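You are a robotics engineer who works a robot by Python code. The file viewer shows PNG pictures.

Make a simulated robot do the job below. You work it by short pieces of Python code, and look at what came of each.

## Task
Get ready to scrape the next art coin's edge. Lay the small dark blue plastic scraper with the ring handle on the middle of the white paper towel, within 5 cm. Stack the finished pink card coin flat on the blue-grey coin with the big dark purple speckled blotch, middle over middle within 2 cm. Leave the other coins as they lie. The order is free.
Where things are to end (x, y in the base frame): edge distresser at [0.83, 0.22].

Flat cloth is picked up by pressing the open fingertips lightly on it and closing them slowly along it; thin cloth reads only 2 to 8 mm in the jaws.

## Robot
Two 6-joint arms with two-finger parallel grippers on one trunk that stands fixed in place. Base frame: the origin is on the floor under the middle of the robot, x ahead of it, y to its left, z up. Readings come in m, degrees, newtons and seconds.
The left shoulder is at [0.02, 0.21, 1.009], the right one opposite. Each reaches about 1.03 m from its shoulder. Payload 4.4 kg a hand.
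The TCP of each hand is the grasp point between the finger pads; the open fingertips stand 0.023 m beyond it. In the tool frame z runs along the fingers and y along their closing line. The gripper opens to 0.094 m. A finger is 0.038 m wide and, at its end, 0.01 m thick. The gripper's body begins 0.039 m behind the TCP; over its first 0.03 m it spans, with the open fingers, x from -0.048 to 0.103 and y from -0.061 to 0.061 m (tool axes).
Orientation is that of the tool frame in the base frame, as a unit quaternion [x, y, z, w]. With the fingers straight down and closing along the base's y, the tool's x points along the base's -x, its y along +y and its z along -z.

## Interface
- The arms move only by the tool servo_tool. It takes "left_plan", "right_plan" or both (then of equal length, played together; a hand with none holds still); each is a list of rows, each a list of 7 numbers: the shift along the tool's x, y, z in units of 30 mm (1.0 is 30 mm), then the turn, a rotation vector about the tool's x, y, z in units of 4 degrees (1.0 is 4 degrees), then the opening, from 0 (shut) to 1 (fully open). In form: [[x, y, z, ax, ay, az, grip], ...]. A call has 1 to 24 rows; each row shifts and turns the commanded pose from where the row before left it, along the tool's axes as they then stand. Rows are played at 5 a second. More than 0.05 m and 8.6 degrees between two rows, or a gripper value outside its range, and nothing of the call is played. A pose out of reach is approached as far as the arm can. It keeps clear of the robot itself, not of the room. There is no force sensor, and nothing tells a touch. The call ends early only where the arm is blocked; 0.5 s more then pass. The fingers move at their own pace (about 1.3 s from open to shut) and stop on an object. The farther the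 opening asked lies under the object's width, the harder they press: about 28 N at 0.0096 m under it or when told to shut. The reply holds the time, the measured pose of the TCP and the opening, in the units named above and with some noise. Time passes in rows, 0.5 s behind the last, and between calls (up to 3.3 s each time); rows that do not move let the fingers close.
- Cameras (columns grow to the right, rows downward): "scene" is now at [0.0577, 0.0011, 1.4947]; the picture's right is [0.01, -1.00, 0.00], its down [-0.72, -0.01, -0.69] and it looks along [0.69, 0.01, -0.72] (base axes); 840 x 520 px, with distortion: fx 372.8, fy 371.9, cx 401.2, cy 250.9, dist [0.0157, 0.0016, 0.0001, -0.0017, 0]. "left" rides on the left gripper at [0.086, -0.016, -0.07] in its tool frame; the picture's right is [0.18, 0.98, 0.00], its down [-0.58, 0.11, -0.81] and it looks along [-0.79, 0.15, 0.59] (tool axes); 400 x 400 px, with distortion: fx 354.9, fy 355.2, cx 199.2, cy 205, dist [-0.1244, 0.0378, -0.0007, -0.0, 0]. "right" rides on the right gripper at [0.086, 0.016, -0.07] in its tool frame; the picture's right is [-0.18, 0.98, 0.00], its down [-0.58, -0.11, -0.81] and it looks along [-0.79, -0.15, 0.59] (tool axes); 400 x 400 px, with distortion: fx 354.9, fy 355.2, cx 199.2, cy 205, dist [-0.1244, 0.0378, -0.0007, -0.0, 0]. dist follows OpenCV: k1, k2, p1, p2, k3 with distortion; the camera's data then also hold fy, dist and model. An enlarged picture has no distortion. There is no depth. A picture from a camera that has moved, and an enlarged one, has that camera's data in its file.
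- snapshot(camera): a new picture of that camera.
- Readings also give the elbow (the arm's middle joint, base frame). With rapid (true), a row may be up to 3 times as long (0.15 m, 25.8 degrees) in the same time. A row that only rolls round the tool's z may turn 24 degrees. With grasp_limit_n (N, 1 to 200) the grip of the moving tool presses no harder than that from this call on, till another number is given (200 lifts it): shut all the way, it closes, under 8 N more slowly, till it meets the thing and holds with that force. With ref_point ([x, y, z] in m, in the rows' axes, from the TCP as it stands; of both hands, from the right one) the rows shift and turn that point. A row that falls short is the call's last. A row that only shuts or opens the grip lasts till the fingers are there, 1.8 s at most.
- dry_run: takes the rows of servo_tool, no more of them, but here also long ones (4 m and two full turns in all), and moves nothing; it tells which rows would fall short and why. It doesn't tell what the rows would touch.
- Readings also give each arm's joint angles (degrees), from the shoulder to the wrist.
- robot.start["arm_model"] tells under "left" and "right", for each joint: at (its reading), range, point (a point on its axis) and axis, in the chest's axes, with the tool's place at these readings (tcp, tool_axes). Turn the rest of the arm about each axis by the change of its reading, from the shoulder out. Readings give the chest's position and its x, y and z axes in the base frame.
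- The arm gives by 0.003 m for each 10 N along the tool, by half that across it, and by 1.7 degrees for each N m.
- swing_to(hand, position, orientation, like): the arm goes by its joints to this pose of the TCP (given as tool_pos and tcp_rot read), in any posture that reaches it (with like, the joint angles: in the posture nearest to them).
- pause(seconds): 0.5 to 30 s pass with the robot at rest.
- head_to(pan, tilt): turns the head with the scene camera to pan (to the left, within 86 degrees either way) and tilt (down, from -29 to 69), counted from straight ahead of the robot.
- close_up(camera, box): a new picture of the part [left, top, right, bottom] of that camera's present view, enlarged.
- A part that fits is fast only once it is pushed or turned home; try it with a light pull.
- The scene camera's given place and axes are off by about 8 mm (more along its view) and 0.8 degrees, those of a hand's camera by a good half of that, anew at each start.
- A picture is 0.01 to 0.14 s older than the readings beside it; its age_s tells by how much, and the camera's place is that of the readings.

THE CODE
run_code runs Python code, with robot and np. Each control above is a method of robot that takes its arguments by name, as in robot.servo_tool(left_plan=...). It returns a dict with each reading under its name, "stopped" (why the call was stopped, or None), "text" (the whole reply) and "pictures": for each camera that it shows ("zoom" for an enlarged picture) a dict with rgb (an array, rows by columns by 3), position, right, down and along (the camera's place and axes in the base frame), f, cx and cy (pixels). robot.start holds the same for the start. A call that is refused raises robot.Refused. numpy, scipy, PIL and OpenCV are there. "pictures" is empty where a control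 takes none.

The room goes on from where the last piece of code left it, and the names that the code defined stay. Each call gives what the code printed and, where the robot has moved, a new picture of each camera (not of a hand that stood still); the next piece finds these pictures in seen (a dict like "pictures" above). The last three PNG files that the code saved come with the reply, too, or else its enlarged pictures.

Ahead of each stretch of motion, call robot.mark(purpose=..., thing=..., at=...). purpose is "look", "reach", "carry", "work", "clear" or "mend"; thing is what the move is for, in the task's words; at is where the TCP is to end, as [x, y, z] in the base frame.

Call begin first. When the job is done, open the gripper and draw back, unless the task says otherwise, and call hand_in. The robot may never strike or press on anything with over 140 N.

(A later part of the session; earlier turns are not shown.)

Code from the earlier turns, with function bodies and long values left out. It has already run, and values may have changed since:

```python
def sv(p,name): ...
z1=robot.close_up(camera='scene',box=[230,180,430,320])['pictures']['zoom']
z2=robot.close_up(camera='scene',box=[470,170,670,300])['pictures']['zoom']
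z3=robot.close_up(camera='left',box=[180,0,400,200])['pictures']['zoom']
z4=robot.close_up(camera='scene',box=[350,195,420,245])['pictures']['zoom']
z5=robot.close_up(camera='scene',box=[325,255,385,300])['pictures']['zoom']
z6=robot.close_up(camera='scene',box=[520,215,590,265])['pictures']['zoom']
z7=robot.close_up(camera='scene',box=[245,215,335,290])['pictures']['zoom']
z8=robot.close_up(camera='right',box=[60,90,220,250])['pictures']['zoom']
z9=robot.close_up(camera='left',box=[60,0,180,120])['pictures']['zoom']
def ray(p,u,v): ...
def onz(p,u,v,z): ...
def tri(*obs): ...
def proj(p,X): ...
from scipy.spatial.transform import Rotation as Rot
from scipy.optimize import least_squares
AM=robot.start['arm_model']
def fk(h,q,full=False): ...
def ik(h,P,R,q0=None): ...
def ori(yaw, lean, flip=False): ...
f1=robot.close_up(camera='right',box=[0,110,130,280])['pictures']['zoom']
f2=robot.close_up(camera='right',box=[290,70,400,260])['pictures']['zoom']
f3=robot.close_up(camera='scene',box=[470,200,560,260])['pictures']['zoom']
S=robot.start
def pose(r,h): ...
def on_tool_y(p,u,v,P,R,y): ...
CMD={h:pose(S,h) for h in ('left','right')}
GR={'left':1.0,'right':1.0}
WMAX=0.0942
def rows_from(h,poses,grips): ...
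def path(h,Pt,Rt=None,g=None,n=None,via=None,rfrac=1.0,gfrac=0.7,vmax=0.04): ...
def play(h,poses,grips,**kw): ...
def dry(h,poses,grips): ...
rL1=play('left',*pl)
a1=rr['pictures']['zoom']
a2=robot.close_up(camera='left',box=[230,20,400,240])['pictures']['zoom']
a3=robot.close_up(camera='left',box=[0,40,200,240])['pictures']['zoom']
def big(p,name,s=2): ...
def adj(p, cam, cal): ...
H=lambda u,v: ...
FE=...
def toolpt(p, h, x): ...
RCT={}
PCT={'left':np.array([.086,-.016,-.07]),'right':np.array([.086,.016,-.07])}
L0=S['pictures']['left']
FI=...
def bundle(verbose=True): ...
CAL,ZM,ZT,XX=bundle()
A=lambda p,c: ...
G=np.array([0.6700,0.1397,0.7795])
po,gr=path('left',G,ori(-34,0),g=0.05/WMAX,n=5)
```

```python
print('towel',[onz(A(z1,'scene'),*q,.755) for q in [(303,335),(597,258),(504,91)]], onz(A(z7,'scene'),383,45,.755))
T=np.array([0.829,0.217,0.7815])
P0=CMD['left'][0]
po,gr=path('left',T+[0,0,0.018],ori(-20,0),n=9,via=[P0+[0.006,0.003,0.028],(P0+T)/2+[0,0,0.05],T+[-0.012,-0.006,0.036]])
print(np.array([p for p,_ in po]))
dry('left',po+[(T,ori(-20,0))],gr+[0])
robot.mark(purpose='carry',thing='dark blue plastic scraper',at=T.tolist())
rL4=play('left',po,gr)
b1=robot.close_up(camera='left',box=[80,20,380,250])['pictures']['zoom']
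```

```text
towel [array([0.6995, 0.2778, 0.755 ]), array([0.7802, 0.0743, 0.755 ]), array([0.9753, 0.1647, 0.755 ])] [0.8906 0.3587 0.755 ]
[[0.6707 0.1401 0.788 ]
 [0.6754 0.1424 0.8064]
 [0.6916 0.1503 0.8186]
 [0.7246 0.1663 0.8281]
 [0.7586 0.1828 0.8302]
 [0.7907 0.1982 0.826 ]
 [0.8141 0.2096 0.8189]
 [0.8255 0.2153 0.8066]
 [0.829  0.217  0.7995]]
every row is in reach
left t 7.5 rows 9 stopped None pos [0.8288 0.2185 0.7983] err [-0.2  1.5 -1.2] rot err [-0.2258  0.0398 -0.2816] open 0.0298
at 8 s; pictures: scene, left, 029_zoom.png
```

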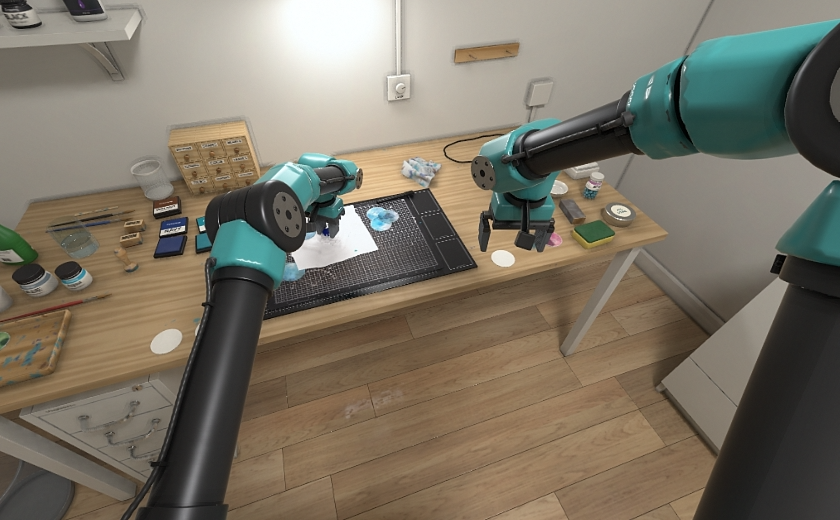

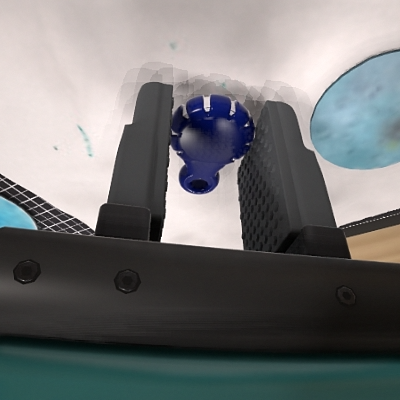

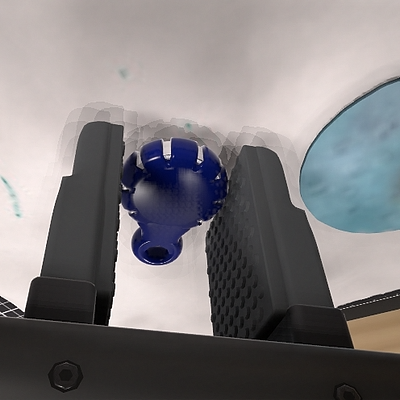

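```python
L4=seen['left']
print(tri((A(b1,'left'),123,73),(A(z7,'scene'),699,195)))
print(tri((A(b1,'left'),189,126),(A(z7,'scene'),678,152)))
print(tri((A(L4,'left'),54,149),(A(z4,'scene'),111,405)))
print(tri((A(L4,'left'),80,128),(A(z4,'scene'),44,428)))
print(tri((A(L4,'left'),91,155),(A(z4,'scene'),59,387)))
```

```text
(array([0.8039, 0.2094, 0.7538]), [np.float64(0.00037268035720785115), np.float64(0.00037268035720773053)])
(array([0.8253, 0.2231, 0.7542]), [np.float64(0.0025340865582822295), np.float64(0.0025340865582820795)])
(array([0.8422, 0.1445, 0.7549]), [np.float64(0.0006318715182762767), np.float64(0.0006318715182762744)])
(array([0.8325, 0.162 , 0.7549]), [np.float64(0.000660286662483073), np.float64(0.0006602866624831351)])
(array([0.8493, 0.1598, 0.7545]), [np.float64(0.00048108700566817117), np.float64(0.0004810870056682316)])
at 8 s; pictures: none, as the robot has not moved
```

```python
T=np.array([0.829,0.217,0.7805])
robot.mark(purpose='carry',thing='dark blue plastic scraper',at=T.tolist())
po,gr=path('left',T,n=3)
rL5=play('left',po,gr)
E=np.array([0.68,0.24,0.98])
robot.mark(purpose='clear',thing='dark blue plastic scraper',at=E.tolist())
rL6=play('left',[po[-1]],[0.044/WMAX])
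L6=robot.snapshot(camera='left')['pictures']['left']
if rL6['left_opening']>0.04:
    po,gr=path('left',E,ori(-28,0),n=10,via=[T+[-0.003,0,0.04]])
    gr=[GR['left']]*2+list(np.linspace(GR['left'],1,8))
    rL7=play('left',po,gr)
sv(L6,'L6.png')
```

```text
left t 8.6 rows 3 stopped None pos [0.828  0.2187 0.7812] err [-1.   1.7  0.7] rot err [-0.1328 -0.093  -0.2816] open 0.0298
left t 9.5 rows 1 stopped None pos [0.8285 0.2187 0.7811] err [-0.5  1.7  0.6] rot err [-0.     -0.     -0.1487] open 0.043
left t 11.9 rows 10 stopped None pos [0.678  0.2393 0.9795] err [-2.  -0.7 -0.5] rot err [ 0.0557 -0.2501  0.3444] open 0.094
at 12 s; pictures: scene, left, L6.png
```

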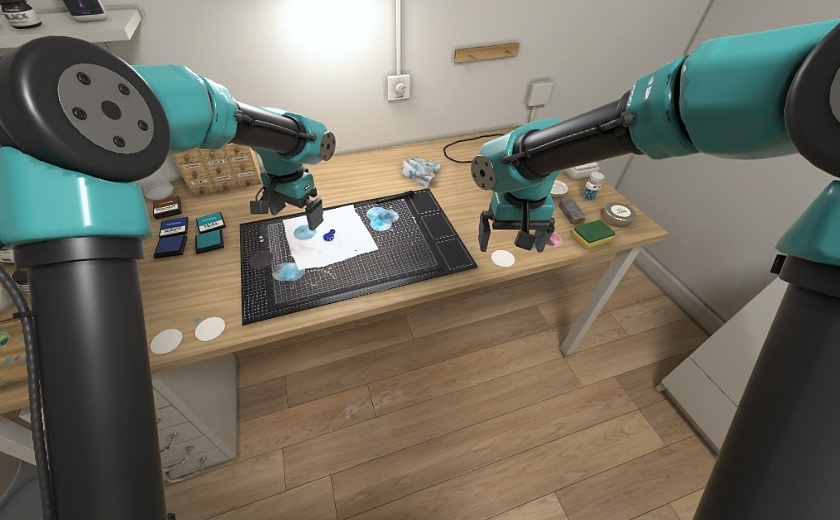

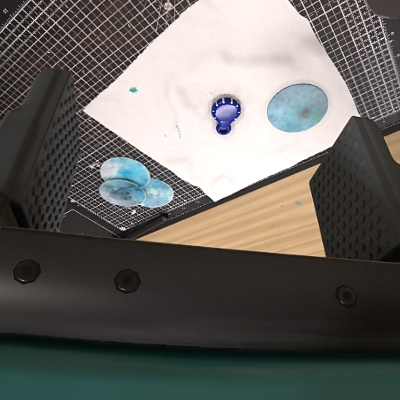

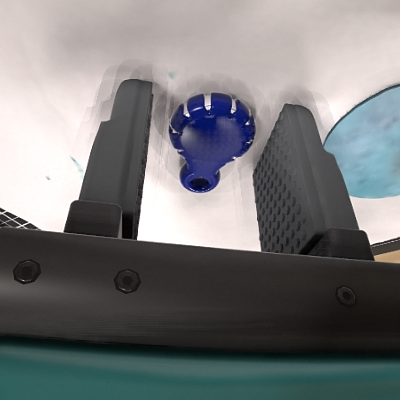

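```python
L7=seen['left']
print('scraper',onz(A(L7,'left'),226,111,.76),onz(A(L7,'left'),225,130,.76))
c1=robot.close_up(camera='left',box=[90,140,185,235])['pictures']['zoom']; big(c1,'c1.png')
c2=robot.close_up(camera='scene',box=[362,202,404,236])['pictures']['zoom']; sv(c2,'c2.png')
print(c1['f'],c2['f'])
```

```text
scraper [0.8226 0.2175 0.76  ] [0.8471 0.2103 0.76  ]
1468.1 5681.1
at 12 s; pictures: c1.png, c2.png
```

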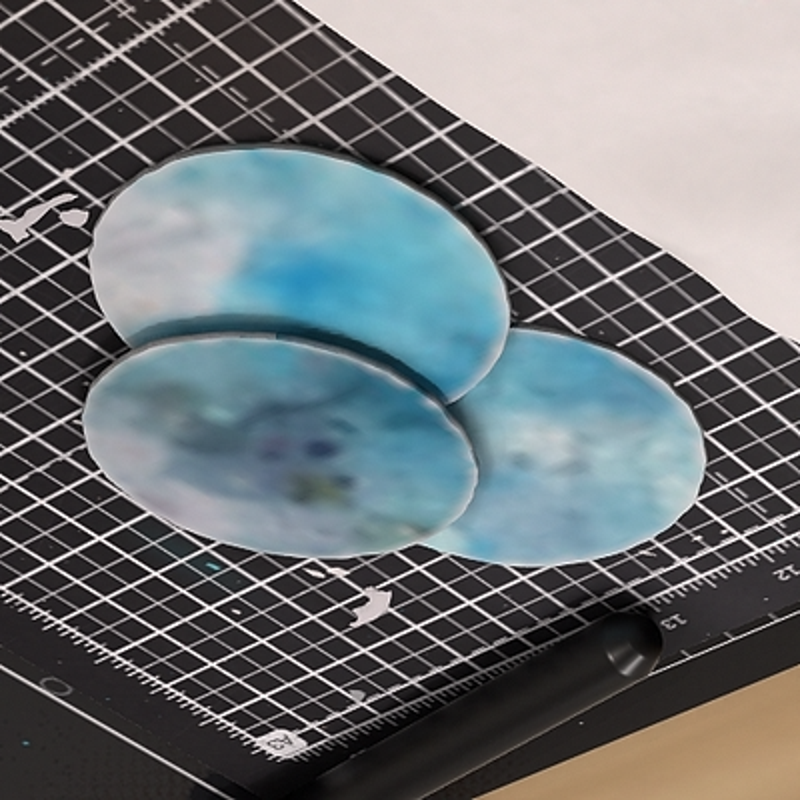

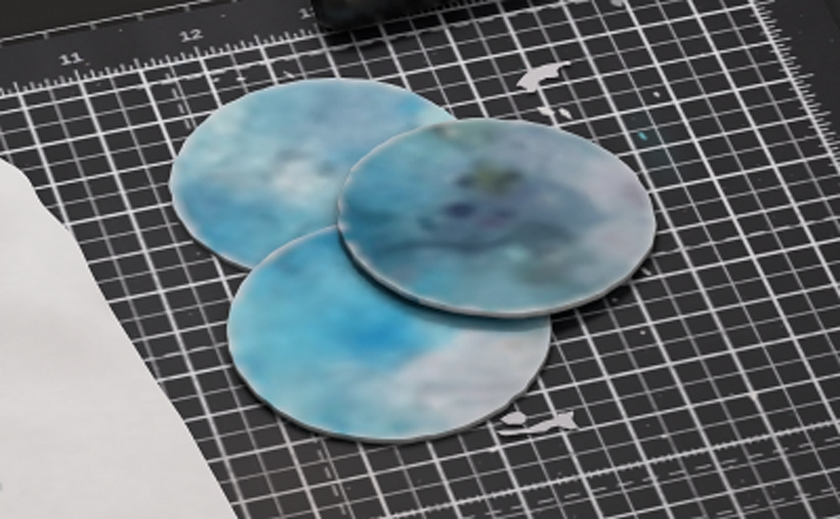

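```python
FE.update({
'tf2':(1,[(c1,'left',*H(213,567)),(c2,'scene',643,135)]),
'wd1':(1,[(c1,'left',*H(236,611)),(c2,'scene',657,94)]),
'wd2':(1,[(c1,'left',*H(23,353)),(c2,'scene',644,332)]),
'fl':(1,[(c1,'left',*H(74,217)),(c2,'scene',514,417)]),
'A3':(1,[(c1,'left',*H(283,742)),(z4,'scene',601,52)]),
'gf':(1,[(c1,'left',*H(358,694)),(z4,'scene',534,73)]),
'12':(1,[(c1,'left',*H(778,572)),(c2,'scene',191,35)]),
'sp1':(0,[(b1,'left',123,73),(z7,'scene',699,195)]),
'sp2':(0,[(L4,'left',54,149),(z4,'scene',111,405)]),
})
CAL,ZM,ZT,XX=bundle(False)
for n in ('tf2','wd1','wd2','fl','A3','gf','12'):
    print(n,tri(*[(A(p,c),u,v) for p,c,u,v in FE[n][1]]))
def fitcircle(views,c0,r0=.0318,fixr=None,flat=False,zfix=None):
    def f(x):
        c=x[:3];n=np.array([x[3],x[4],1.]);n/=np.linalg.norm(n);r=[]
        for p,pts in views:
            for u,v in pts:
                o,d=ray(p,u,v);X=o+d*((c-o)@n)/(d@n);r.append((np.linalg.norm(X-c)-x[5])/.0003)
        if fixr: r.append((x[5]-fixr)/.0001)
        if flat: r+=[x[3]/.001,x[4]/.001]
        if zfix: r.append((x[2]-zfix)/.0001)
        return r
    s=least_squares(f,[*c0,0,0,r0],x_scale=[.001]*3+[.03,.03,.001]);return s.x,np.sqrt(np.mean(np.square(s.fun)))
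bl_s=[(338,212),(345,182),(375,148),(420,126),(480,118),(540,124),(590,140),(630,168),(655,215),(645,255),(610,290),(560,309),(510,313),(450,306),(400,289),(360,259)]
bl_l=[H(*q) for q in [(82,420),(95,378),(135,349),(190,337),(250,336),(320,347),(390,374),(445,410),(478,465),(468,510),(430,540),(380,553),(330,557),(260,548),(190,523),(130,490),(95,455)]]
BL,e=fitcircle([(A(c2,'scene'),bl_s),(A(c1,'left'),bl_l)],[.91,.05,.758]);print('blotch',BL,e)
n_s=[(228,330),(240,283),(280,244),(330,227),(550,330),(535,378),(490,414),(430,435),(380,439),(320,429),(270,403),(238,366)]
n_l=[H(*q) for q in [(90,260),(105,210),(160,168),(250,149),(340,160),(420,193),(480,245),(509,310),(495,365),(455,400),(100,305),(125,340)]]
NB,e=fitcircle([(A(c2,'scene'),n_s),(A(c1,'left'),n_l)],[.88,.075,.756]);print('near',NB,e)
f_s=[(170,185),(185,140),(230,102),(290,82),(340,78),(400,88),(450,113),(182,222),(210,251),(245,268)]
f_l=[H(*q) for q in [(515,328),(580,336),(650,370),(695,420),(705,465),(685,515),(630,552),(550,566),(480,561),(430,546)]]
FB,e=fitcircle([(A(c2,'scene'),f_s),(A(c1,'left'),f_l)],[.93,.085,.756]);print('far',FB,e)
pk=[(405,180),(440,195),(472,222),(493,265),(482,297),(450,318),(410,325),(370,322),(330,311)]
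PK,e=fitcircle([(A(z6,'scene'),pk)],[.82,-.42,.752],flat=True,zfix=ZT+.002);print('pink',PK,e)
print('pen',onz(A(z4,'scene'),335,75,.76),onz(A(z4,'scene'),610,10,.76))
```

```text
cost 26.03347602515729 183 max 2.2731296222772865 zmat 0.7547371547871221 0.0009469546306205344 ztable 0.7508555375861974 0.0021852581455855807 hw 0.01826121156703112
scene [-4.4273 -8.7193  2.7404] [-0.2716  0.1817 -0.1495]
left [-2.4532  2.9235 -1.0198] [ 0.5252 -0.4608 -0.2854]
right [-2.0665 -0.7034 -4.6056] [ 0.0618 -0.484  -0.297 ]
tf2 (array([0.9456, 0.0236, 0.7548]), [np.float64(8.524479145460758e-06), np.float64(8.524479145247962e-06)])
wd1 (array([0.9588, 0.021 , 0.7545]), [np.float64(1.0934874404554423e-05), np.float64(1.093487440446203e-05)])
wd2 (array([0.8864, 0.0224, 0.7548]), [np.float64(0.0001374510179137334), np.float64(0.00013745101791384315)])
fl (array([0.8605, 0.0468, 0.7559]), [np.float64(0.0002445821623849054), np.float64(0.0002445821623849613)])
A3 (array([0.9995, 0.0091, 0.7543]), [np.float64(2.0923756656942343e-05), np.float64(2.0923756656846052e-05)])
gf (array([0.9895, 0.0295, 0.754 ]), [np.float64(9.797481868735915e-06), np.float64(9.797481868768067e-06)])
12 (array([0.9732, 0.1167, 0.7566]), [np.float64(0.00020203037693805246), np.float64(0.00020203037693784573)])
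blotch [ 0.9175  0.052   0.7577  0.0591 -0.0796  0.0316] 1.1695226703198918
near [ 0.8845  0.0718  0.7574 -0.0128 -0.0305  0.0313] 0.7363792307384855
far [ 0.9306  0.0867  0.7557 -0.005   0.0038  0.031 ] 0.8487502823842668
pink [ 0.8325 -0.4156  0.7529  0.0002  0.0002  0.0312] 1.00752173601618
pen [0.98   0.0893 0.76  ] [1.013  0.0065 0.76  ]
at 12 s; pictures: none, as the robot has not moved
```

```python
CT=np.array([0.0185,0,0.023])
def tcp_for(C,R): return np.array(C)-R@CT
z6c=A(z6,'scene')
print('sponge base',[onz(z6c,*q,ZT) for q in [(588,212),(594,195),(725,350),(745,354)]])
for zz in (.772,.776,.78): print(zz,[onz(z6c,*q,zz) for q in [(617,150),(622,130),(760,275)]])
nB=np.array([BL[3],BL[4],1]);nB/=np.linalg.norm(nB)
def tilt(n,frac=1):
    a=np.cross([0,0,1],n); return Rot.from_rotvec(a*frac).as_matrix()
for lean in (32,34,36):
  for yaw in (-5,5,15,25):
    for fr in (0,1):
        R=tilt(nB,fr)@ori(yaw,lean); q,e=ik('right',tcp_for(BL[:3]+[0,0,.001],R),R,[-18,82,0,50,-45,25,35])
        q2,e2=ik('right',tcp_for(BL[:3]+[0,0,.04],R),R,q)
        print('place',lean,yaw,fr,round(e,4),q.round(0),round(e2,4),q2[3].round(0))
for yaw in (-15,-30,-40,-50):
    R=ori(yaw,34); q,e=ik('right',tcp_for([PK[0],PK[1],ZT],R),R); print('pick',yaw,round(e,4),q.round(0))
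```

```text
sponge base [array([ 0.8488, -0.4803,  0.7509]), array([ 0.8558, -0.484 ,  0.7509]), array([ 0.7956, -0.501 ,  0.7509]), array([ 0.7941, -0.506 ,  0.7509])]
0.772 [array([ 0.8516, -0.482 ,  0.772 ]), array([ 0.8597, -0.4859,  0.772 ]), array([ 0.8031, -0.5052,  0.772 ])]
0.776 [array([ 0.8472, -0.4793,  0.776 ]), array([ 0.8554, -0.4832,  0.776 ]), array([ 0.799 , -0.5024,  0.776 ])]
0.78 [array([ 0.8429, -0.4767,  0.78  ]), array([ 0.851 , -0.4805,  0.78  ]), array([ 0.795 , -0.4996,  0.78  ])]
place 32 -5 0 0.0019 [-19.  95.   0.  19. -42.  47.  43.] 0.0002 19.0
place 32 -5 1 0.0072 [-19.  95.   0.  18. -34.  48.  39.] 0.0056 18.0
place 32 5 0 0.0 [-19.  92.   0.  25. -37.  42.  32.] 0.0 29.0
place 32 5 1 0.0047 [-18.  95.   0.  17. -27.  46.  24.] 0.003 17.0
place 32 15 0 0.0 [-18.  91.   0.  25. -29.  40.  16.] 0.0 28.0
place 32 15 1 0.0046 [-17.  94.   0.  15. -19.  46.   9.] 0.0028 15.0
place 32 25 0 0.0007 [-17.  95.   0.  15. -18.  45.  -3.] 0.0 22.0
place 32 25 1 0.0068 [-17.  94.   0.  14. -11.  47.  -6.] 0.0049 14.0
place 34 -5 0 0.0 [-19.  91.   0.  31. -49.  41.  51.] 0.0 33.0
place 34 -5 1 0.0025 [-19.  95.   0.  18. -36.  47.  40.] 0.0009 18.0
place 34 5 0 0.0 [-18.  88.   0.  35. -44.  35.  39.] 0.0 37.0
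place 34 5 1 0.0 [-18.  93.   0.  20. -29.  43.  26.] 0.0 26.0
place 34 15 0 0.0 [-18.  88.   0.  34. -34.  33.  21.] 0.0 36.0
place 34 15 1 0.0 [-17.  93.   0.  19. -20.  43.  10.] 0.0 25.0
place 34 25 0 0.0 [-17.  89.   0.  28. -21.  36.   1.] 0.0 31.0
place 34 25 1 0.0021 [-16.  94.   0.  14. -11.  46.  -6.] 0.0001 14.0
place 36 -5 0 0.0 [-19.  88.   0.  38. -56.  37.  59.] 0.0 40.0
place 36 -5 1 0.0 [-19.  91.   0.  29. -42.  41.  47.] 0.0 32.0
place 36 5 0 0.0 [-18.  86.   0.  41. -51.  31.  47.] 0.0 43.0
place 36 5 1 0.0 [-18.  89.   0.  33. -35.  35.  34.] 0.0 35.0
place 36 15 0 0.0 [-17.  86.   0.  40. -39.  28.  27.] 0.0 42.0
place 36 15 1 0.0 [-17.  88.   0.  31. -24.  34.  15.] 0.0 33.0
place 36 25 0 0.0 [-17.  87.   0.  35. -23.  30.   3.] 0.0 37.0
place 36 25 1 0.0 [-16.  90.   0.  24. -11.  39.  -5.] 0.0 27.0
pick -15 0.0 [ 16.  60.   0.  81. -96.  15.  83.]
pick -30 0.0 [ 14.  61.   0.  80. -94.  24.  96.]
pick -40 0.0 [ 12.  62.   0.  78. -90.  31. 101.]
pick -50 0.0 [ 11.  64.   0.  75. -85.  37. 105.]
at 12 s; pictures: none, as the robot has not moved
```

```python
R0p=S['pictures']['right']; Pr,Rr=pose(S,'right')
f3c=A(f3,'scene'); rc=A(R0p,'right')
o,d=ray(f3c,506,350); ax=rc['along']
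st=np.linalg.lstsq(np.c_[d,ax],rc['position']-o,rcond=None)[0]; cb=rc['position']-ax*st[1]; print('back face depth',st[1],np.linalg.norm(o+d*st[0]-cb))
Rg=ori(-30,36)
for uv in [(413,385),(556,437),(599,312),(455,265)]:
    o,d=ray(f3c,*uv); X=o+d*((cb-o)@ax)/(d@ax)
    for Y in (X,X+ax*(st[1]+.003)):
        t=Rr.T@(Y-Pr); print(uv,t,'height over low corner',(Rg@(t-CT))[2].round(4))
def jpath(h,poses,q):
    out=[]
    for P,R in poses:
        q,e=ik(h,P,R,q); out.append(np.r_[q,e*1000])
    return np.array(out)
hd=np.array([np.cos(np.radians(-30)),np.sin(np.radians(-30)),0])
C0=np.array([PK[0],PK[1],ZT])
PRE=tcp_for(C0-0.06*hd+[0,0,0.04],Rg)
po,gr=path('right',PRE,Rg,g=0.078/WMAX,n=12,via=[CMD['right'][0]*0.45+PRE*0.55+[0,0,0.02]],rfrac=0.9)
J=jpath('right',po,AM['right']['at']); print(J.round(0)); print(np.array([p for p,_ in po]))
dry('right',po,gr)
```

```text
back face depth -0.012810738433917461 0.006991764023611477
(413, 385) [ 0.0788  0.0258 -0.0625] height over low corner 0.0338
(413, 385) [ 0.0865  0.0273 -0.0684] height over low corner 0.0339
(556, 437) [ 0.0872  0.0004 -0.058 ] height over low corner 0.0252
(556, 437) [ 0.0949  0.002  -0.0639] height over low corner 0.0253
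(599, 312) [ 0.0741 -0.0054 -0.0771] height over low corner 0.0483
(599, 312) [ 0.0818 -0.0039 -0.0829] height over low corner 0.0485
(455, 265) [ 0.0662  0.0198 -0.0809] height over low corner 0.056
(455, 265) [ 0.0739  0.0214 -0.0867] height over low corner 0.0562
[[ -14.   27.    0.  112.  -27.   49.   34.    0.]
 [ -13.   27.    0.  112.  -30.   46.   37.    0.]
 [ -10.   29.    0.  112.  -35.   42.   42.    0.]
 [  -7.   30.    0.  112.  -43.   37.   49.    0.]
 [  -4.   33.    0.  112.  -54.   33.   60.    0.]
 [   0.   36.    0.  111.  -69.   29.   74.    0.]
 [   4.   39.    0.  109.  -84.   27.   89.    0.]
 [   8.   43.    0.  106.  -97.   27.  101.    0.]
 [  10.   46.    0.  102. -106.   27.  110.    0.]
 [  12.   49.    0.   99. -111.   28.  115.    0.]
 [  13.   51.    0.   96. -112.   27.  115.    0.]
 [  13.   52.    0.   95. -112.   27.  115.    0.]]
[[ 0.5651 -0.1995  1.0153]
 [ 0.5786 -0.2111  1.0072]
 [ 0.5986 -0.2284  0.9943]
 [ 0.6231 -0.2495  0.9771]
 [ 0.6502 -0.2729  0.9562]
 [ 0.6781 -0.2969  0.9329]
 [ 0.7051 -0.3202  0.9079]
 [ 0.7298 -0.3414  0.8824]
 [ 0.7509 -0.3597  0.8586]
 [ 0.7673 -0.3738  0.8388]
 [ 0.778  -0.383   0.8253]
 [ 0.7818 -0.3863  0.8203]]
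every row is in reach
at 12 s; pictures: scene
```

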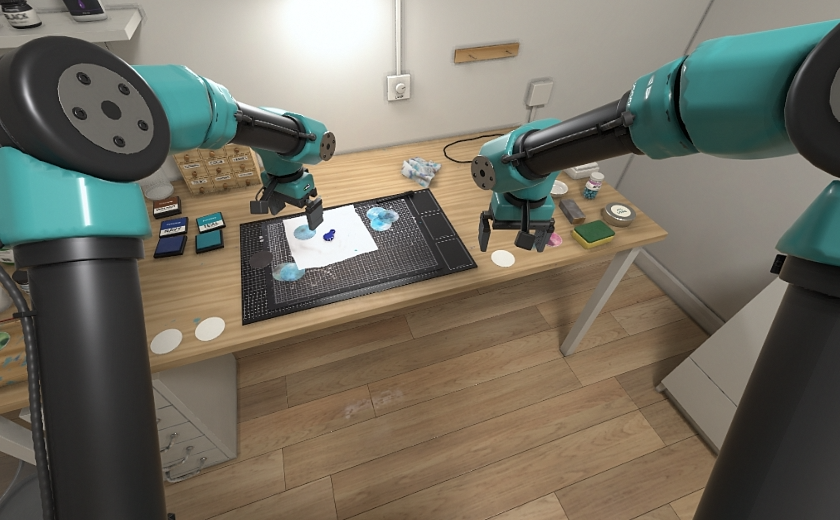

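```python
robot.mark(purpose='reach',thing='finished pink card coin',at=tcp_for(C0,Rg).tolist())
rR1=play('right',po,gr)
print(rR1['right_joint angles'])
R1=robot.snapshot(camera='right')['pictures']['right']
d1=robot.close_up(camera='right',box=[60,0,260,200])['pictures']['zoom']; big(d1,'d1.png')
d2=robot.close_up(camera='scene',box=[490,190,610,270])['pictures']['zoom']; sv(d2,'d2.png')
big(R1,'R1.png')
```

```text
right t 14.9 rows 12 stopped None pos [ 0.7825 -0.3849  0.8182] err [ 0.6854  1.4193 -2.137 ] rot err [-0.1266  0.2512  0.216 ] open 0.078
[13.3, 52.3, 0.0, 95.0, -111.6, 27.0, 114.5]
at 15 s; pictures: scene, right, d1.png, d2.png, R1.png
```

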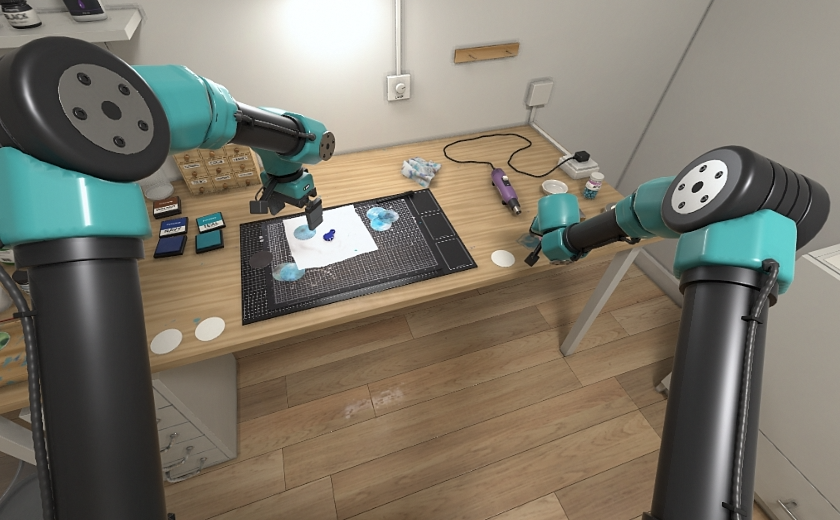

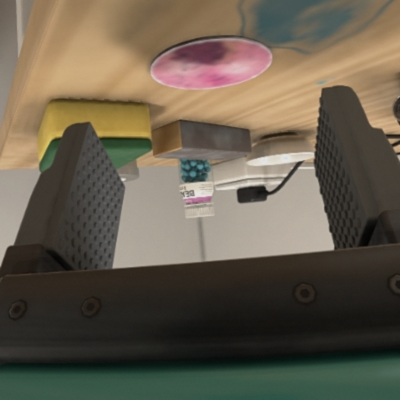

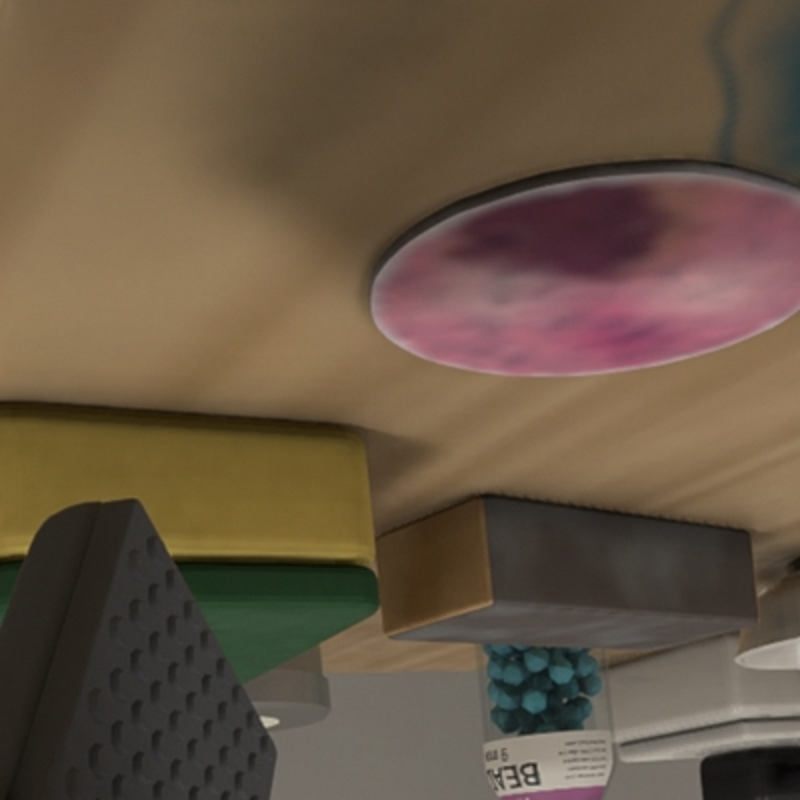

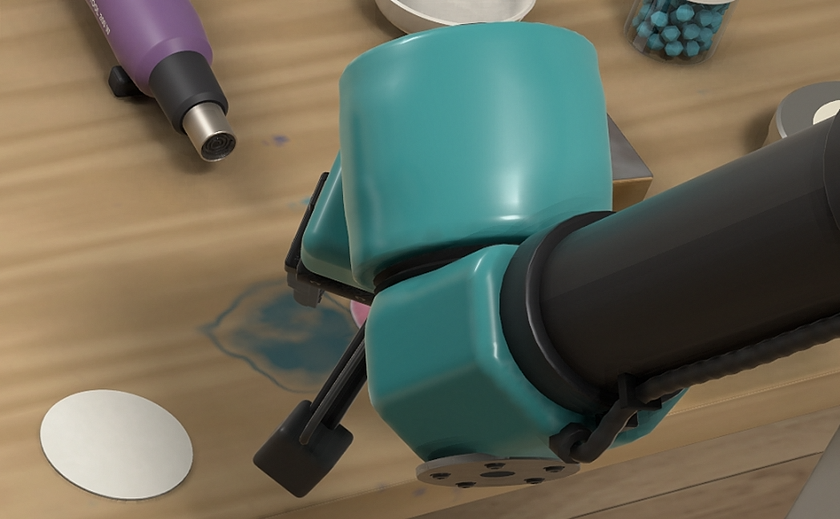

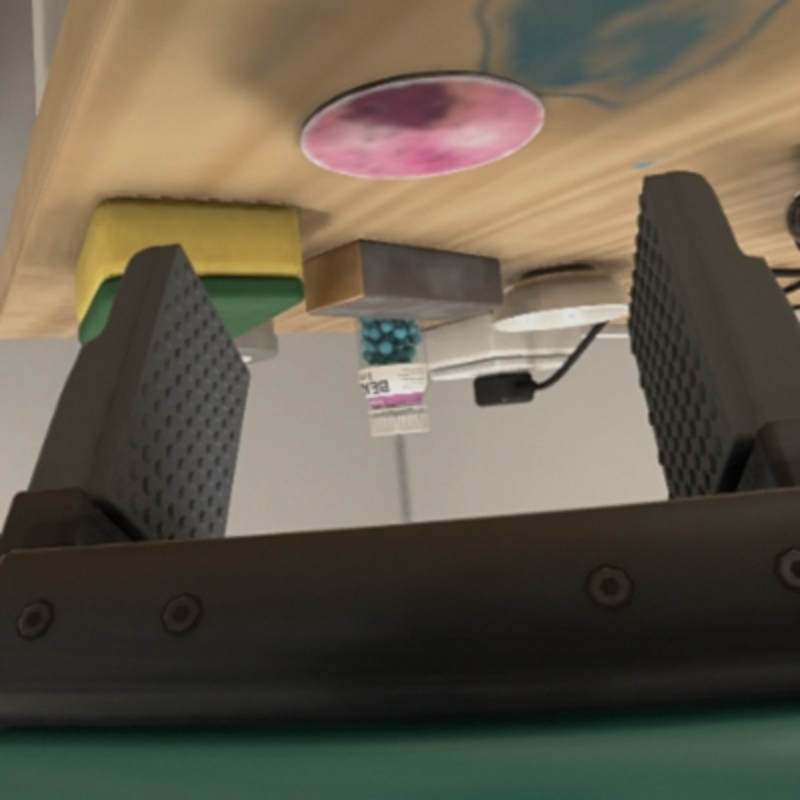

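```python
d3=robot.close_up(camera='right',box=[145,5,280,125])['pictures']['zoom']; big(d3,'d3.png')
d4=robot.close_up(camera='right',box=[235,0,400,165])['pictures']['zoom']; big(d4,'d4.png')
big(z8,'z8.png')
print(d3['f'],d4['f'],d3['position'],R1['position'],d1['position'])
```

```text
1007.8 787.0 [ 0.6937 -0.3155  0.8251] [ 0.6937 -0.3155  0.8251] [ 0.6937 -0.3155  0.8251]
at 15 s; pictures: d3.png, d4.png, z8.png
```

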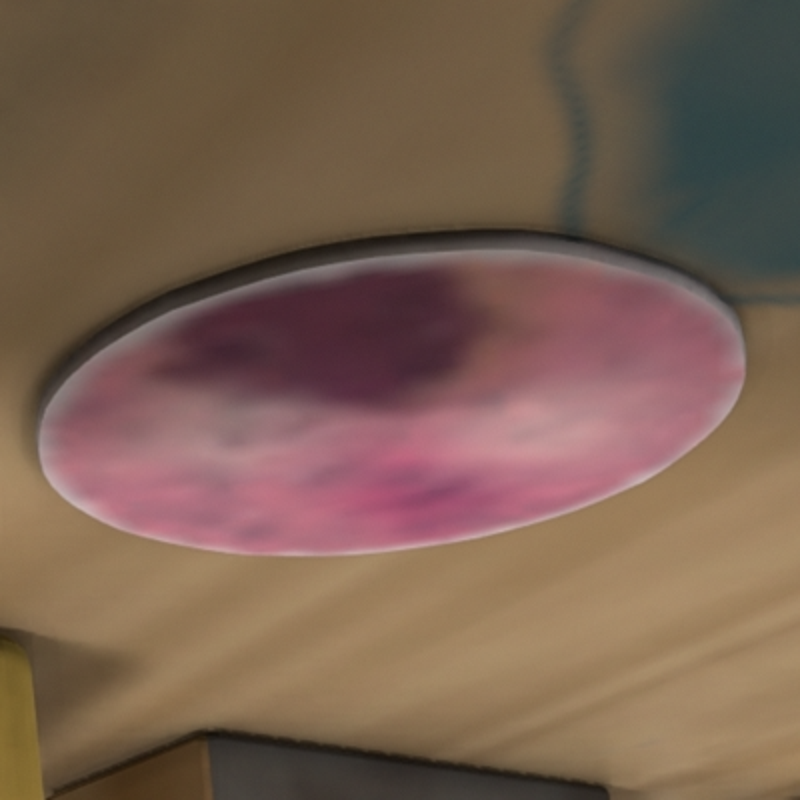

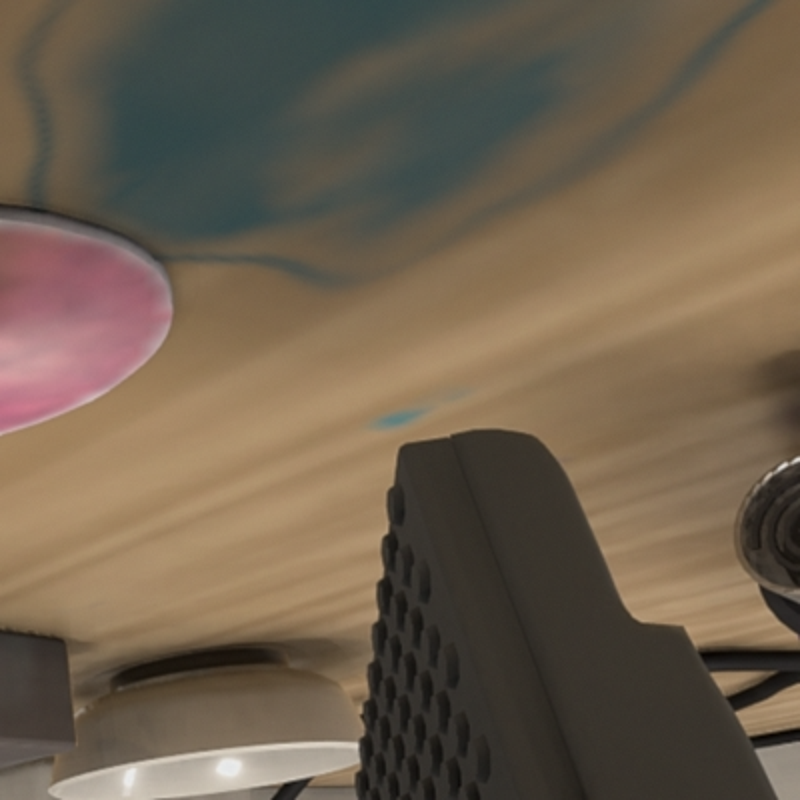

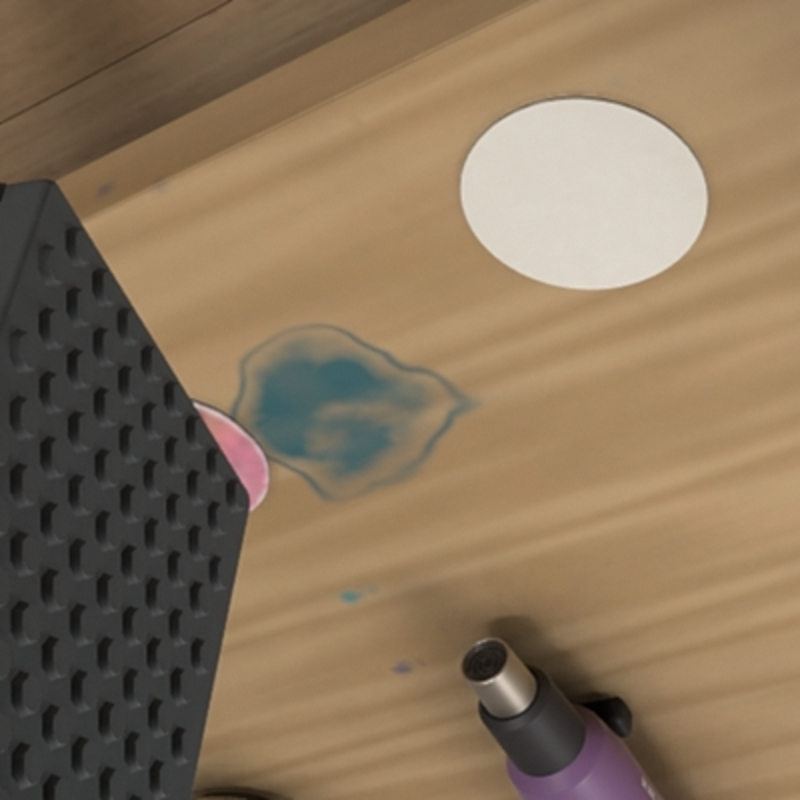

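```python
FE.update({
'td':(3,[(d4,'right',*H(400,418)),(z8,'right',*H(351,597))]),
'pd':(3,[(z8,'right',*H(403,668)),(d2,'scene',281,140)]),
'st':(3,[(z8,'right',*H(466,403)),(d2,'scene',207,330)]),
'sc':(3,[(d4,'right',*H(340,284)),(z8,'right',*H(330,499))]),
'bk':(3,[(d1,'right',*H(484,494)),(z6,'scene',589,96)]),
'white':(2,[(z8,'right',*H(584,193)),(d2,'scene',117,444)]),
})
FI+=[(d4,'right',*H(402,447),(1,.039)),(d1,'right',*H(137,499),(1,-.039)),(d1,'right',*H(277,752),(-1,-.039))]
CAL,ZM,ZT,XX=bundle(False)
for n in ('td','pd','st','sc','bk','white'):
    print(n,tri(*[(A(p,c),u,v) for p,c,u,v in FE[n][1]]))
pk_r=[H(*q) for q in [(38,447),(55,405),(100,358),(180,310),(280,274),(380,255),(480,249),(580,256),(670,280),(725,315),(746,365),(725,415),(660,470),(560,515),(450,543),(330,556),(220,551),(120,528),(60,490)]]
pk_0=[H(*q) for q in [(195,404),(225,414),(255,442),(270,475),(263,498),(252,510)]]
for views in ([(A(d3,'right'),pk_r),(A(z6,'scene'),pk),(A(z8,'right'),pk_0)],[(A(d3,'right'),pk_r),(A(z8,'right'),pk_0)]):
    print(fitcircle(views,[.83,-.415,.752],flat=True))
for r_ in (.031,.03175):
    print(r_,fitcircle([(A(d3,'right'),pk_r)],[.83,-.415,.752],flat=True,fixr=r_))
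PK2,e=fitcircle([(A(d3,'right'),pk_r),(A(z6,'scene'),pk),(A(z8,'right'),pk_0)],[.83,-.415,.752],flat=True)
print('bottom rim',fitcircle([(A(d3,'right'),[H(*q) for q in [(100,342),(180,292),(280,255),(380,236),(480,229),(580,238),(670,265)]])],PK2[:3],flat=True,fixr=PK2[5]))
Xn=onz(A(d3,'right'),*H(430,251),PK2[2]); 
for dz in (.0012,.0016,.002): print(dz,proj(A(d3,'right'),Xn-[0,0,dz])*2)
print('sponge',[onz(A(d1,'right'),*H(*q),ZT) for q in [(365,430),(340,423),(0,402)]])
```

```text
cost 30.366695770954856 214 max 2.258152124251233 zmat 0.7550912730705789 0.0007778405319622278 ztable 0.7511836907415856 0.0008174392239967034 hw 0.018236793546754827
scene [-4.984  -7.6276  4.535 ] [-0.1978  0.1782 -0.2497]
left [-2.5332  3.0277 -1.1237] [ 0.5512 -0.3874 -0.3489]
right [-2.5238 -0.3929 -4.1804] [ 0.2165 -0.3198 -0.3368]
td (array([ 0.9123, -0.3842,  0.7507]), [np.float64(7.626089224339445e-05), np.float64(7.62608922431945e-05)])
pd (array([ 0.946 , -0.3758,  0.7583]), [np.float64(0.0005056259439989376), np.float64(0.0005056259439987605)])
st (array([ 0.819 , -0.3152,  0.7571]), [np.float64(0.00012918738465601636), np.float64(0.00012918738465590122)])
sc (array([ 0.8603, -0.3726,  0.7515]), [np.float64(0.000251027391239231), np.float64(0.00025102739123932807)])
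bk (array([ 0.8988, -0.4938,  0.7511]), [np.float64(0.00029672425673987285), np.float64(0.00029672425673988554)])
white (array([ 0.7464, -0.2625,  0.7613]), [np.float64(0.00024209313681677528), np.float64(0.00024209313681682087)])
(array([ 0.8343, -0.4145,  0.7527, -0.0004,  0.0005,  0.031 ]), np.float64(1.466018228571344))
(array([ 0.8331, -0.4134,  0.7534, -0.0008,  0.0006,  0.0305]), np.float64(0.9513611022915561))
0.031 (array([ 0.8354, -0.4149,  0.7522, -0.0005,  0.0006,  0.031 ]), np.float64(0.6373119761584165))
0.03175 (array([ 0.839 , -0.4173,  0.7505, -0.0006,  0.0006,  0.0317]), np.float64(0.6516623159202893))
bottom rim (array([ 0.8438, -0.4203,  0.7456, -0.    , -0.    ,  0.031 ]), np.float64(0.16526245447329638))
0.0012 [427.8484 234.1783]
0.0016 [427.298  228.7389]
0.002 [426.7476 223.2999]
sponge [array([ 0.8501, -0.4771,  0.7512]), array([ 0.8441, -0.4767,  0.7512]), array([ 0.7958, -0.4978,  0.7512])]
at 15 s; pictures: none, as the robot has not moved
```

```python
C1=np.array([0.8340,-0.4147,0.751])
robot.mark(purpose='reach',thing='finished pink card coin',at=tcp_for(C1,Rg).tolist())
po,gr=path('right',tcp_for(C1+[0,0,0.0045],Rg),Rg,g=0.074/WMAX,n=6,via=[tcp_for(C1-0.012*hd+[0,0,0.018],Rg)])
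rR2=play('right',po,gr)
P,R=pose(rR2,'right'); print('corner',P+R@CT)
R2=robot.snapshot(camera='right')['pictures']['right']
e1=robot.close_up(camera='right',box=[60,20,200,160])['pictures']['zoom']; big(e1,'e1.png')
e2=robot.close_up(camera='right',box=[230,10,370,150])['pictures']['zoom']; big(e2,'e2.png')
e3=robot.close_up(camera='right',box=[70,0,350,200])['pictures']['zoom']; big(e3,'e3.png')
```

```text
right t 16.6 rows 6 stopped None pos [ 0.8354 -0.4159  0.7842] err [ 0.1462 -0.4761 -0.7814] rot err [ 0.0438  0.0561 -0.0846] open 0.0741
corner [ 0.8341 -0.4152  0.7547]
at 17 s; pictures: scene, right, e1.png, e2.png, e3.png
```

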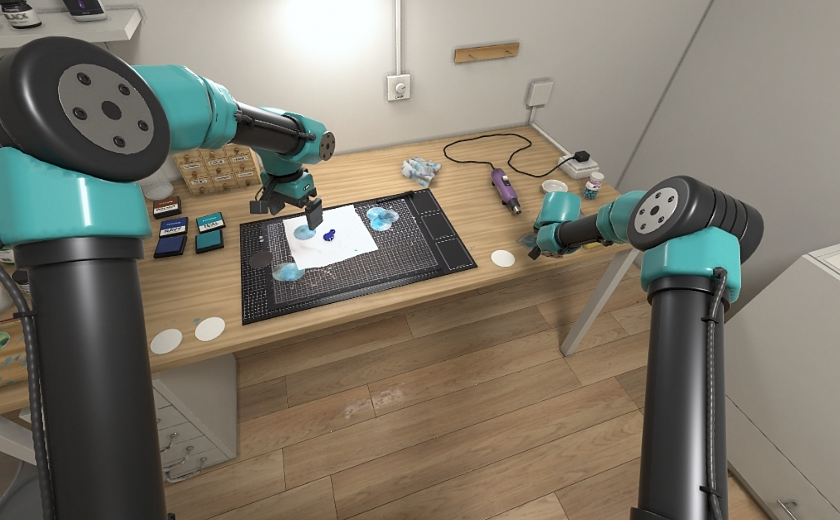

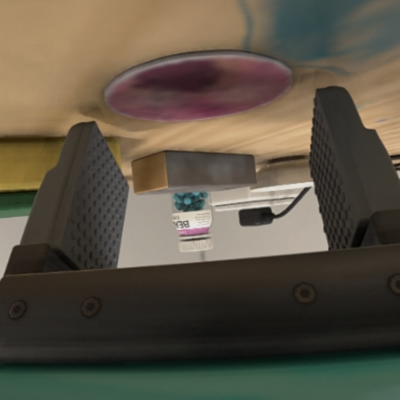

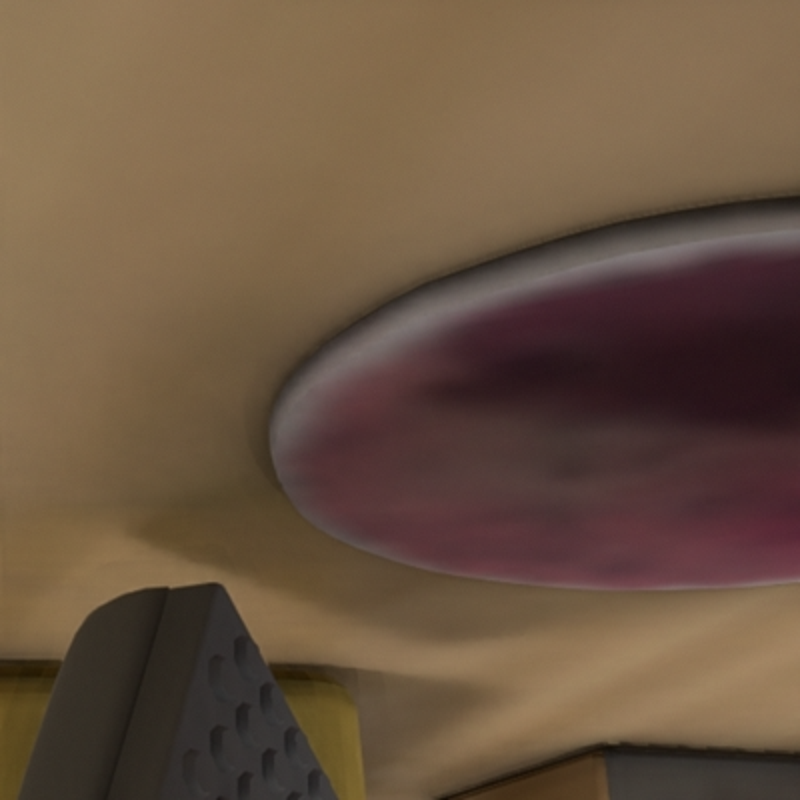

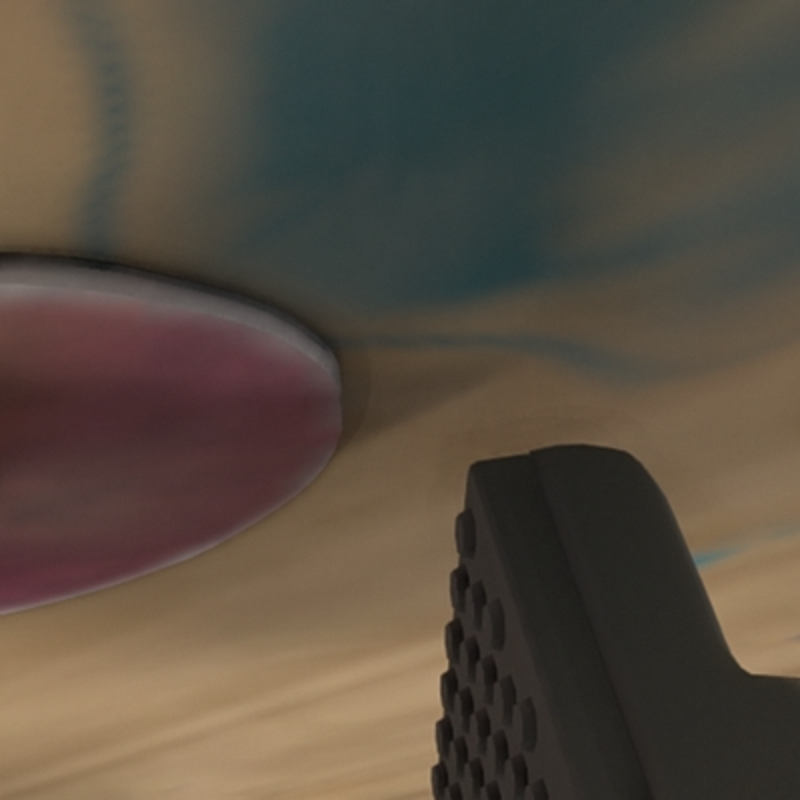

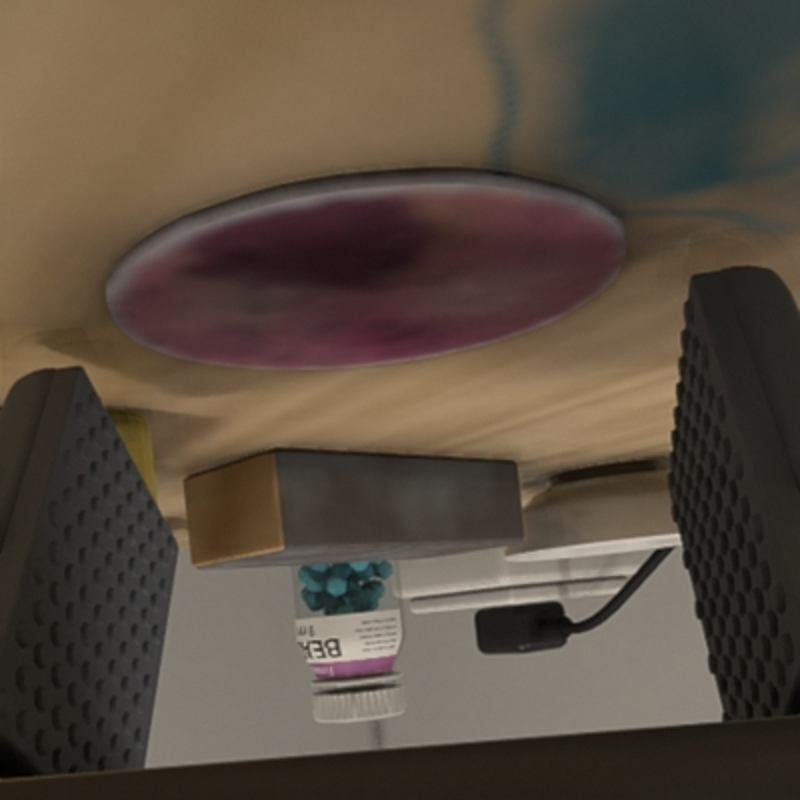

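```python
FE['bk'][1].append((e3,'right',*H(275,450)))
FE['bk2']=(3,[(e3,'right',*H(517,462)),(d1,'right',*H(750,531))])
FE['sc'][1].append((e2,'right',*H(645,378)))
FI+=[(e1,'right',*H(219,584),(1,-.037)),(e2,'right',*H(472,463),(1,.037)),(e3,'right',*H(178,545),(-1,-.037))]
pk_e3=[H(*q) for q in [(107,300),(120,272),(170,238),(250,208),(340,190),(440,183),(530,190),(595,212),(626,245),(610,280),(550,318),(470,346),(380,364),(290,368),(200,359),(135,335)]]
RIM=[(d3,'right',pk_r),(e3,'right',pk_e3),(z8,'right',pk_0),(z6,'scene',pk)]
def bundle2(dy_prior=.0005):
    names=list(FE); cams=['scene','left','right']
    X0=[XX.get(n,onz(FE[n][1][0][0],*FE[n][1][0][2:],.751)) for n in names]
    keys=sorted({tuple(np.round(p['position'],4)) for n in names for p,c,u,v in FE[n][1] if c!='scene'}|{tuple(np.round(p['position'],4)) for p,c,_ in RIM if c!='scene'})
    nk=len(keys)
    def un(x): return {c:x[6*i:6*i+6] for i,c in enumerate(cams)},x[18],x[19],x[20],x[21],x[22:26],x[26:26+6*nk].reshape(-1,6),x[26+6*nk:].reshape(-1,3)
    def view(p,c,cal,pv):
        if c=='scene': return adj(p,c,cal)
        return adj(p,c,{c:cal[c]+pv[keys.index(tuple(np.round(p['position'],4)))]})
    def f(x):
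        cal,zm,zt,hw,dy,ck,pv,X=un(x); r=[]; cache={}
        def V(p,c):
            if id(p) not in cache: cache[id(p)]=view(p,c,cal,pv)
            return cache[id(p)]
        for c in cams:
            k=1 if c=='scene' else .55
            r+=list(cal[c][:3]/(.008*k))+list(cal[c][3:]/np.radians(.8*k))
        r+=list((pv[:,:3]/.0006).ravel())+list((pv[:,3:]/np.radians(.08)).ravel())
        r+=[(hw-.018)/.001,(zm-zt-.004)/.002,(dy-dy_prior)/.0005,(ck[2]-zt-.0016)/.0002]
        for n,Xi in zip(names,X):
            on,obs=FE[n]
            r.append({1:(Xi[2]-zm)/.0002,0:(Xi[2]-zm-.002)/.002,2:(Xi[2]-zt-.001)/.0007,3:(Xi[2]-zt)/.0002,4:(Xi[2]-zm-.005)/.01}[on])
            for p,c,u,v in obs:
                dist=np.linalg.norm(Xi-p['position']); sg=np.hypot(1.2,p['f']*(.0008 if on==3 else .0001)/dist)
                r+=list((proj(V(p,c),Xi)-[u,v])/sg)
        for p,c,u,v,(sx,y) in FI:
            r+=list((proj(adj(p,c,cal),toolpt(p,c,[sx*hw,y+np.sign(y)*dy,.023]))-[u,v])/(p['f']*.0003/.13))
        for p,c,pts in RIM:
            for u,v in pts: r.append((np.linalg.norm(onz(V(p,c),u,v,ck[2])[:2]-ck[:2])-ck[3])/.0004)
        return np.array(r)
    x0=np.r_[np.concatenate([CAL[c] for c in cams]),ZM,ZT,.018,.0005,.8345,-.4145,.7525,.031,np.zeros(6*nk),np.ravel(X0)]
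    s=least_squares(f,x0,x_scale=.001,loss='soft_l1',f_scale=2,max_nfev=12)
    cal,zm,zt,hw,dy,ck,pv,X=un(s.x); sd=np.sqrt(np.diag(np.linalg.inv(s.jac.T@s.jac)))
    print('cost',s.cost,len(s.fun),'max',np.abs(s.fun).max(),'zmat',zm,sd[18],'ztable',zt,sd[19],'hw',hw,'dy',dy,'coin',ck,sd[22:26])
    for c in cams: print(c,cal[c][:3]*1000,np.degrees(cal[c][3:]))
    return cal,zm,zt,dict(zip(names,X)),ck,hw,dy,(lambda p,c:view(p,c,cal,pv))
CAL,ZM,ZT,XX,CK,HW,DY,VV=bundle2()
def tool_from_view(v,p,h,x):
    # where a tool point is, given the corrected view v of picture p
    a=adj(p,h,CAL); X=toolpt(p,h,x)
    Ra=np.array([a['right'],a['down'],a['along']]).T; Rv=np.array([v['right'],v['down'],v['along']]).T
    return v['position']+Rv@Ra.T@(X-a['position'])
lat=np.array([-hd[1],hd[0],0])
for y in (-.037,.037):
    X=tool_from_view(VV(e3,'right'),e3,'right',[HW,y,.023]); d=X-CK[:3]
    print('corner',X,'along',d@hd,'lat',d@lat,'above table',X[2]-ZT)
```

```text
cost 46.45697504313469 323 max 4.656469301425372 zmat 0.7560719422572038 0.0010937694898171086 ztable 0.750884682806639 0.0007316048880553771 hw 0.018453922507025065 dy 0.0009430545743471403 coin [ 0.8355 -0.4149  0.7524  0.0313] [0.0012 0.001  0.0007 0.0002]
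scene [-2.9781  0.5342  2.4501] [ 0.2986  0.025  -0.2105]
left [-3.5453  3.0417 -2.926 ] [ 0.3459 -0.072  -0.1526]
right [-3.1577  0.3114 -6.6807] [ 0.2757 -0.0818 -0.326 ]
corner [ 0.8154 -0.4455  0.7562] along -0.002003610846347653 lat -0.03657401695583305 above table 0.005282064992065183
corner [ 0.8525 -0.3815  0.7563] along -0.0019788669450858665 lat 0.0374275182522184 above table 0.005447452682931231
at 17 s; pictures: none, as the robot has not moved
```

```python
Pn=CMD['right'][0]+0.0013*hd-0.0003*lat+[0,0,-0.0062]
robot.mark(purpose='reach',thing='finished pink card coin',at=Pn.tolist())
po,gr=path('right',Pn,Rg,g=0.069/WMAX,n=3)
rR3=play('right',po,gr)
P,R=pose(rR3,'right'); print('corner',P+R@CT)
g1=robot.close_up(camera='right',box=[70,70,150,150])['pictures']['zoom']; big(g1,'g1.png')
g2=robot.close_up(camera='right',box=[270,45,350,125])['pictures']['zoom']; big(g2,'g2.png')
g3=robot.close_up(camera='right',box=[70,0,350,200])['pictures']['zoom']; big(g3,'g3.png')
```

```text
right t 17.4 rows 3 stopped None pos [ 0.8365 -0.4161  0.7784] err [ 0.2704  0.2337 -0.3814] rot err [-0.0278 -0.0743  0.0016] open 0.0692
corner [ 0.8353 -0.4154  0.7489]
at 17 s; pictures: scene, right, g1.png, g2.png, g3.png
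```

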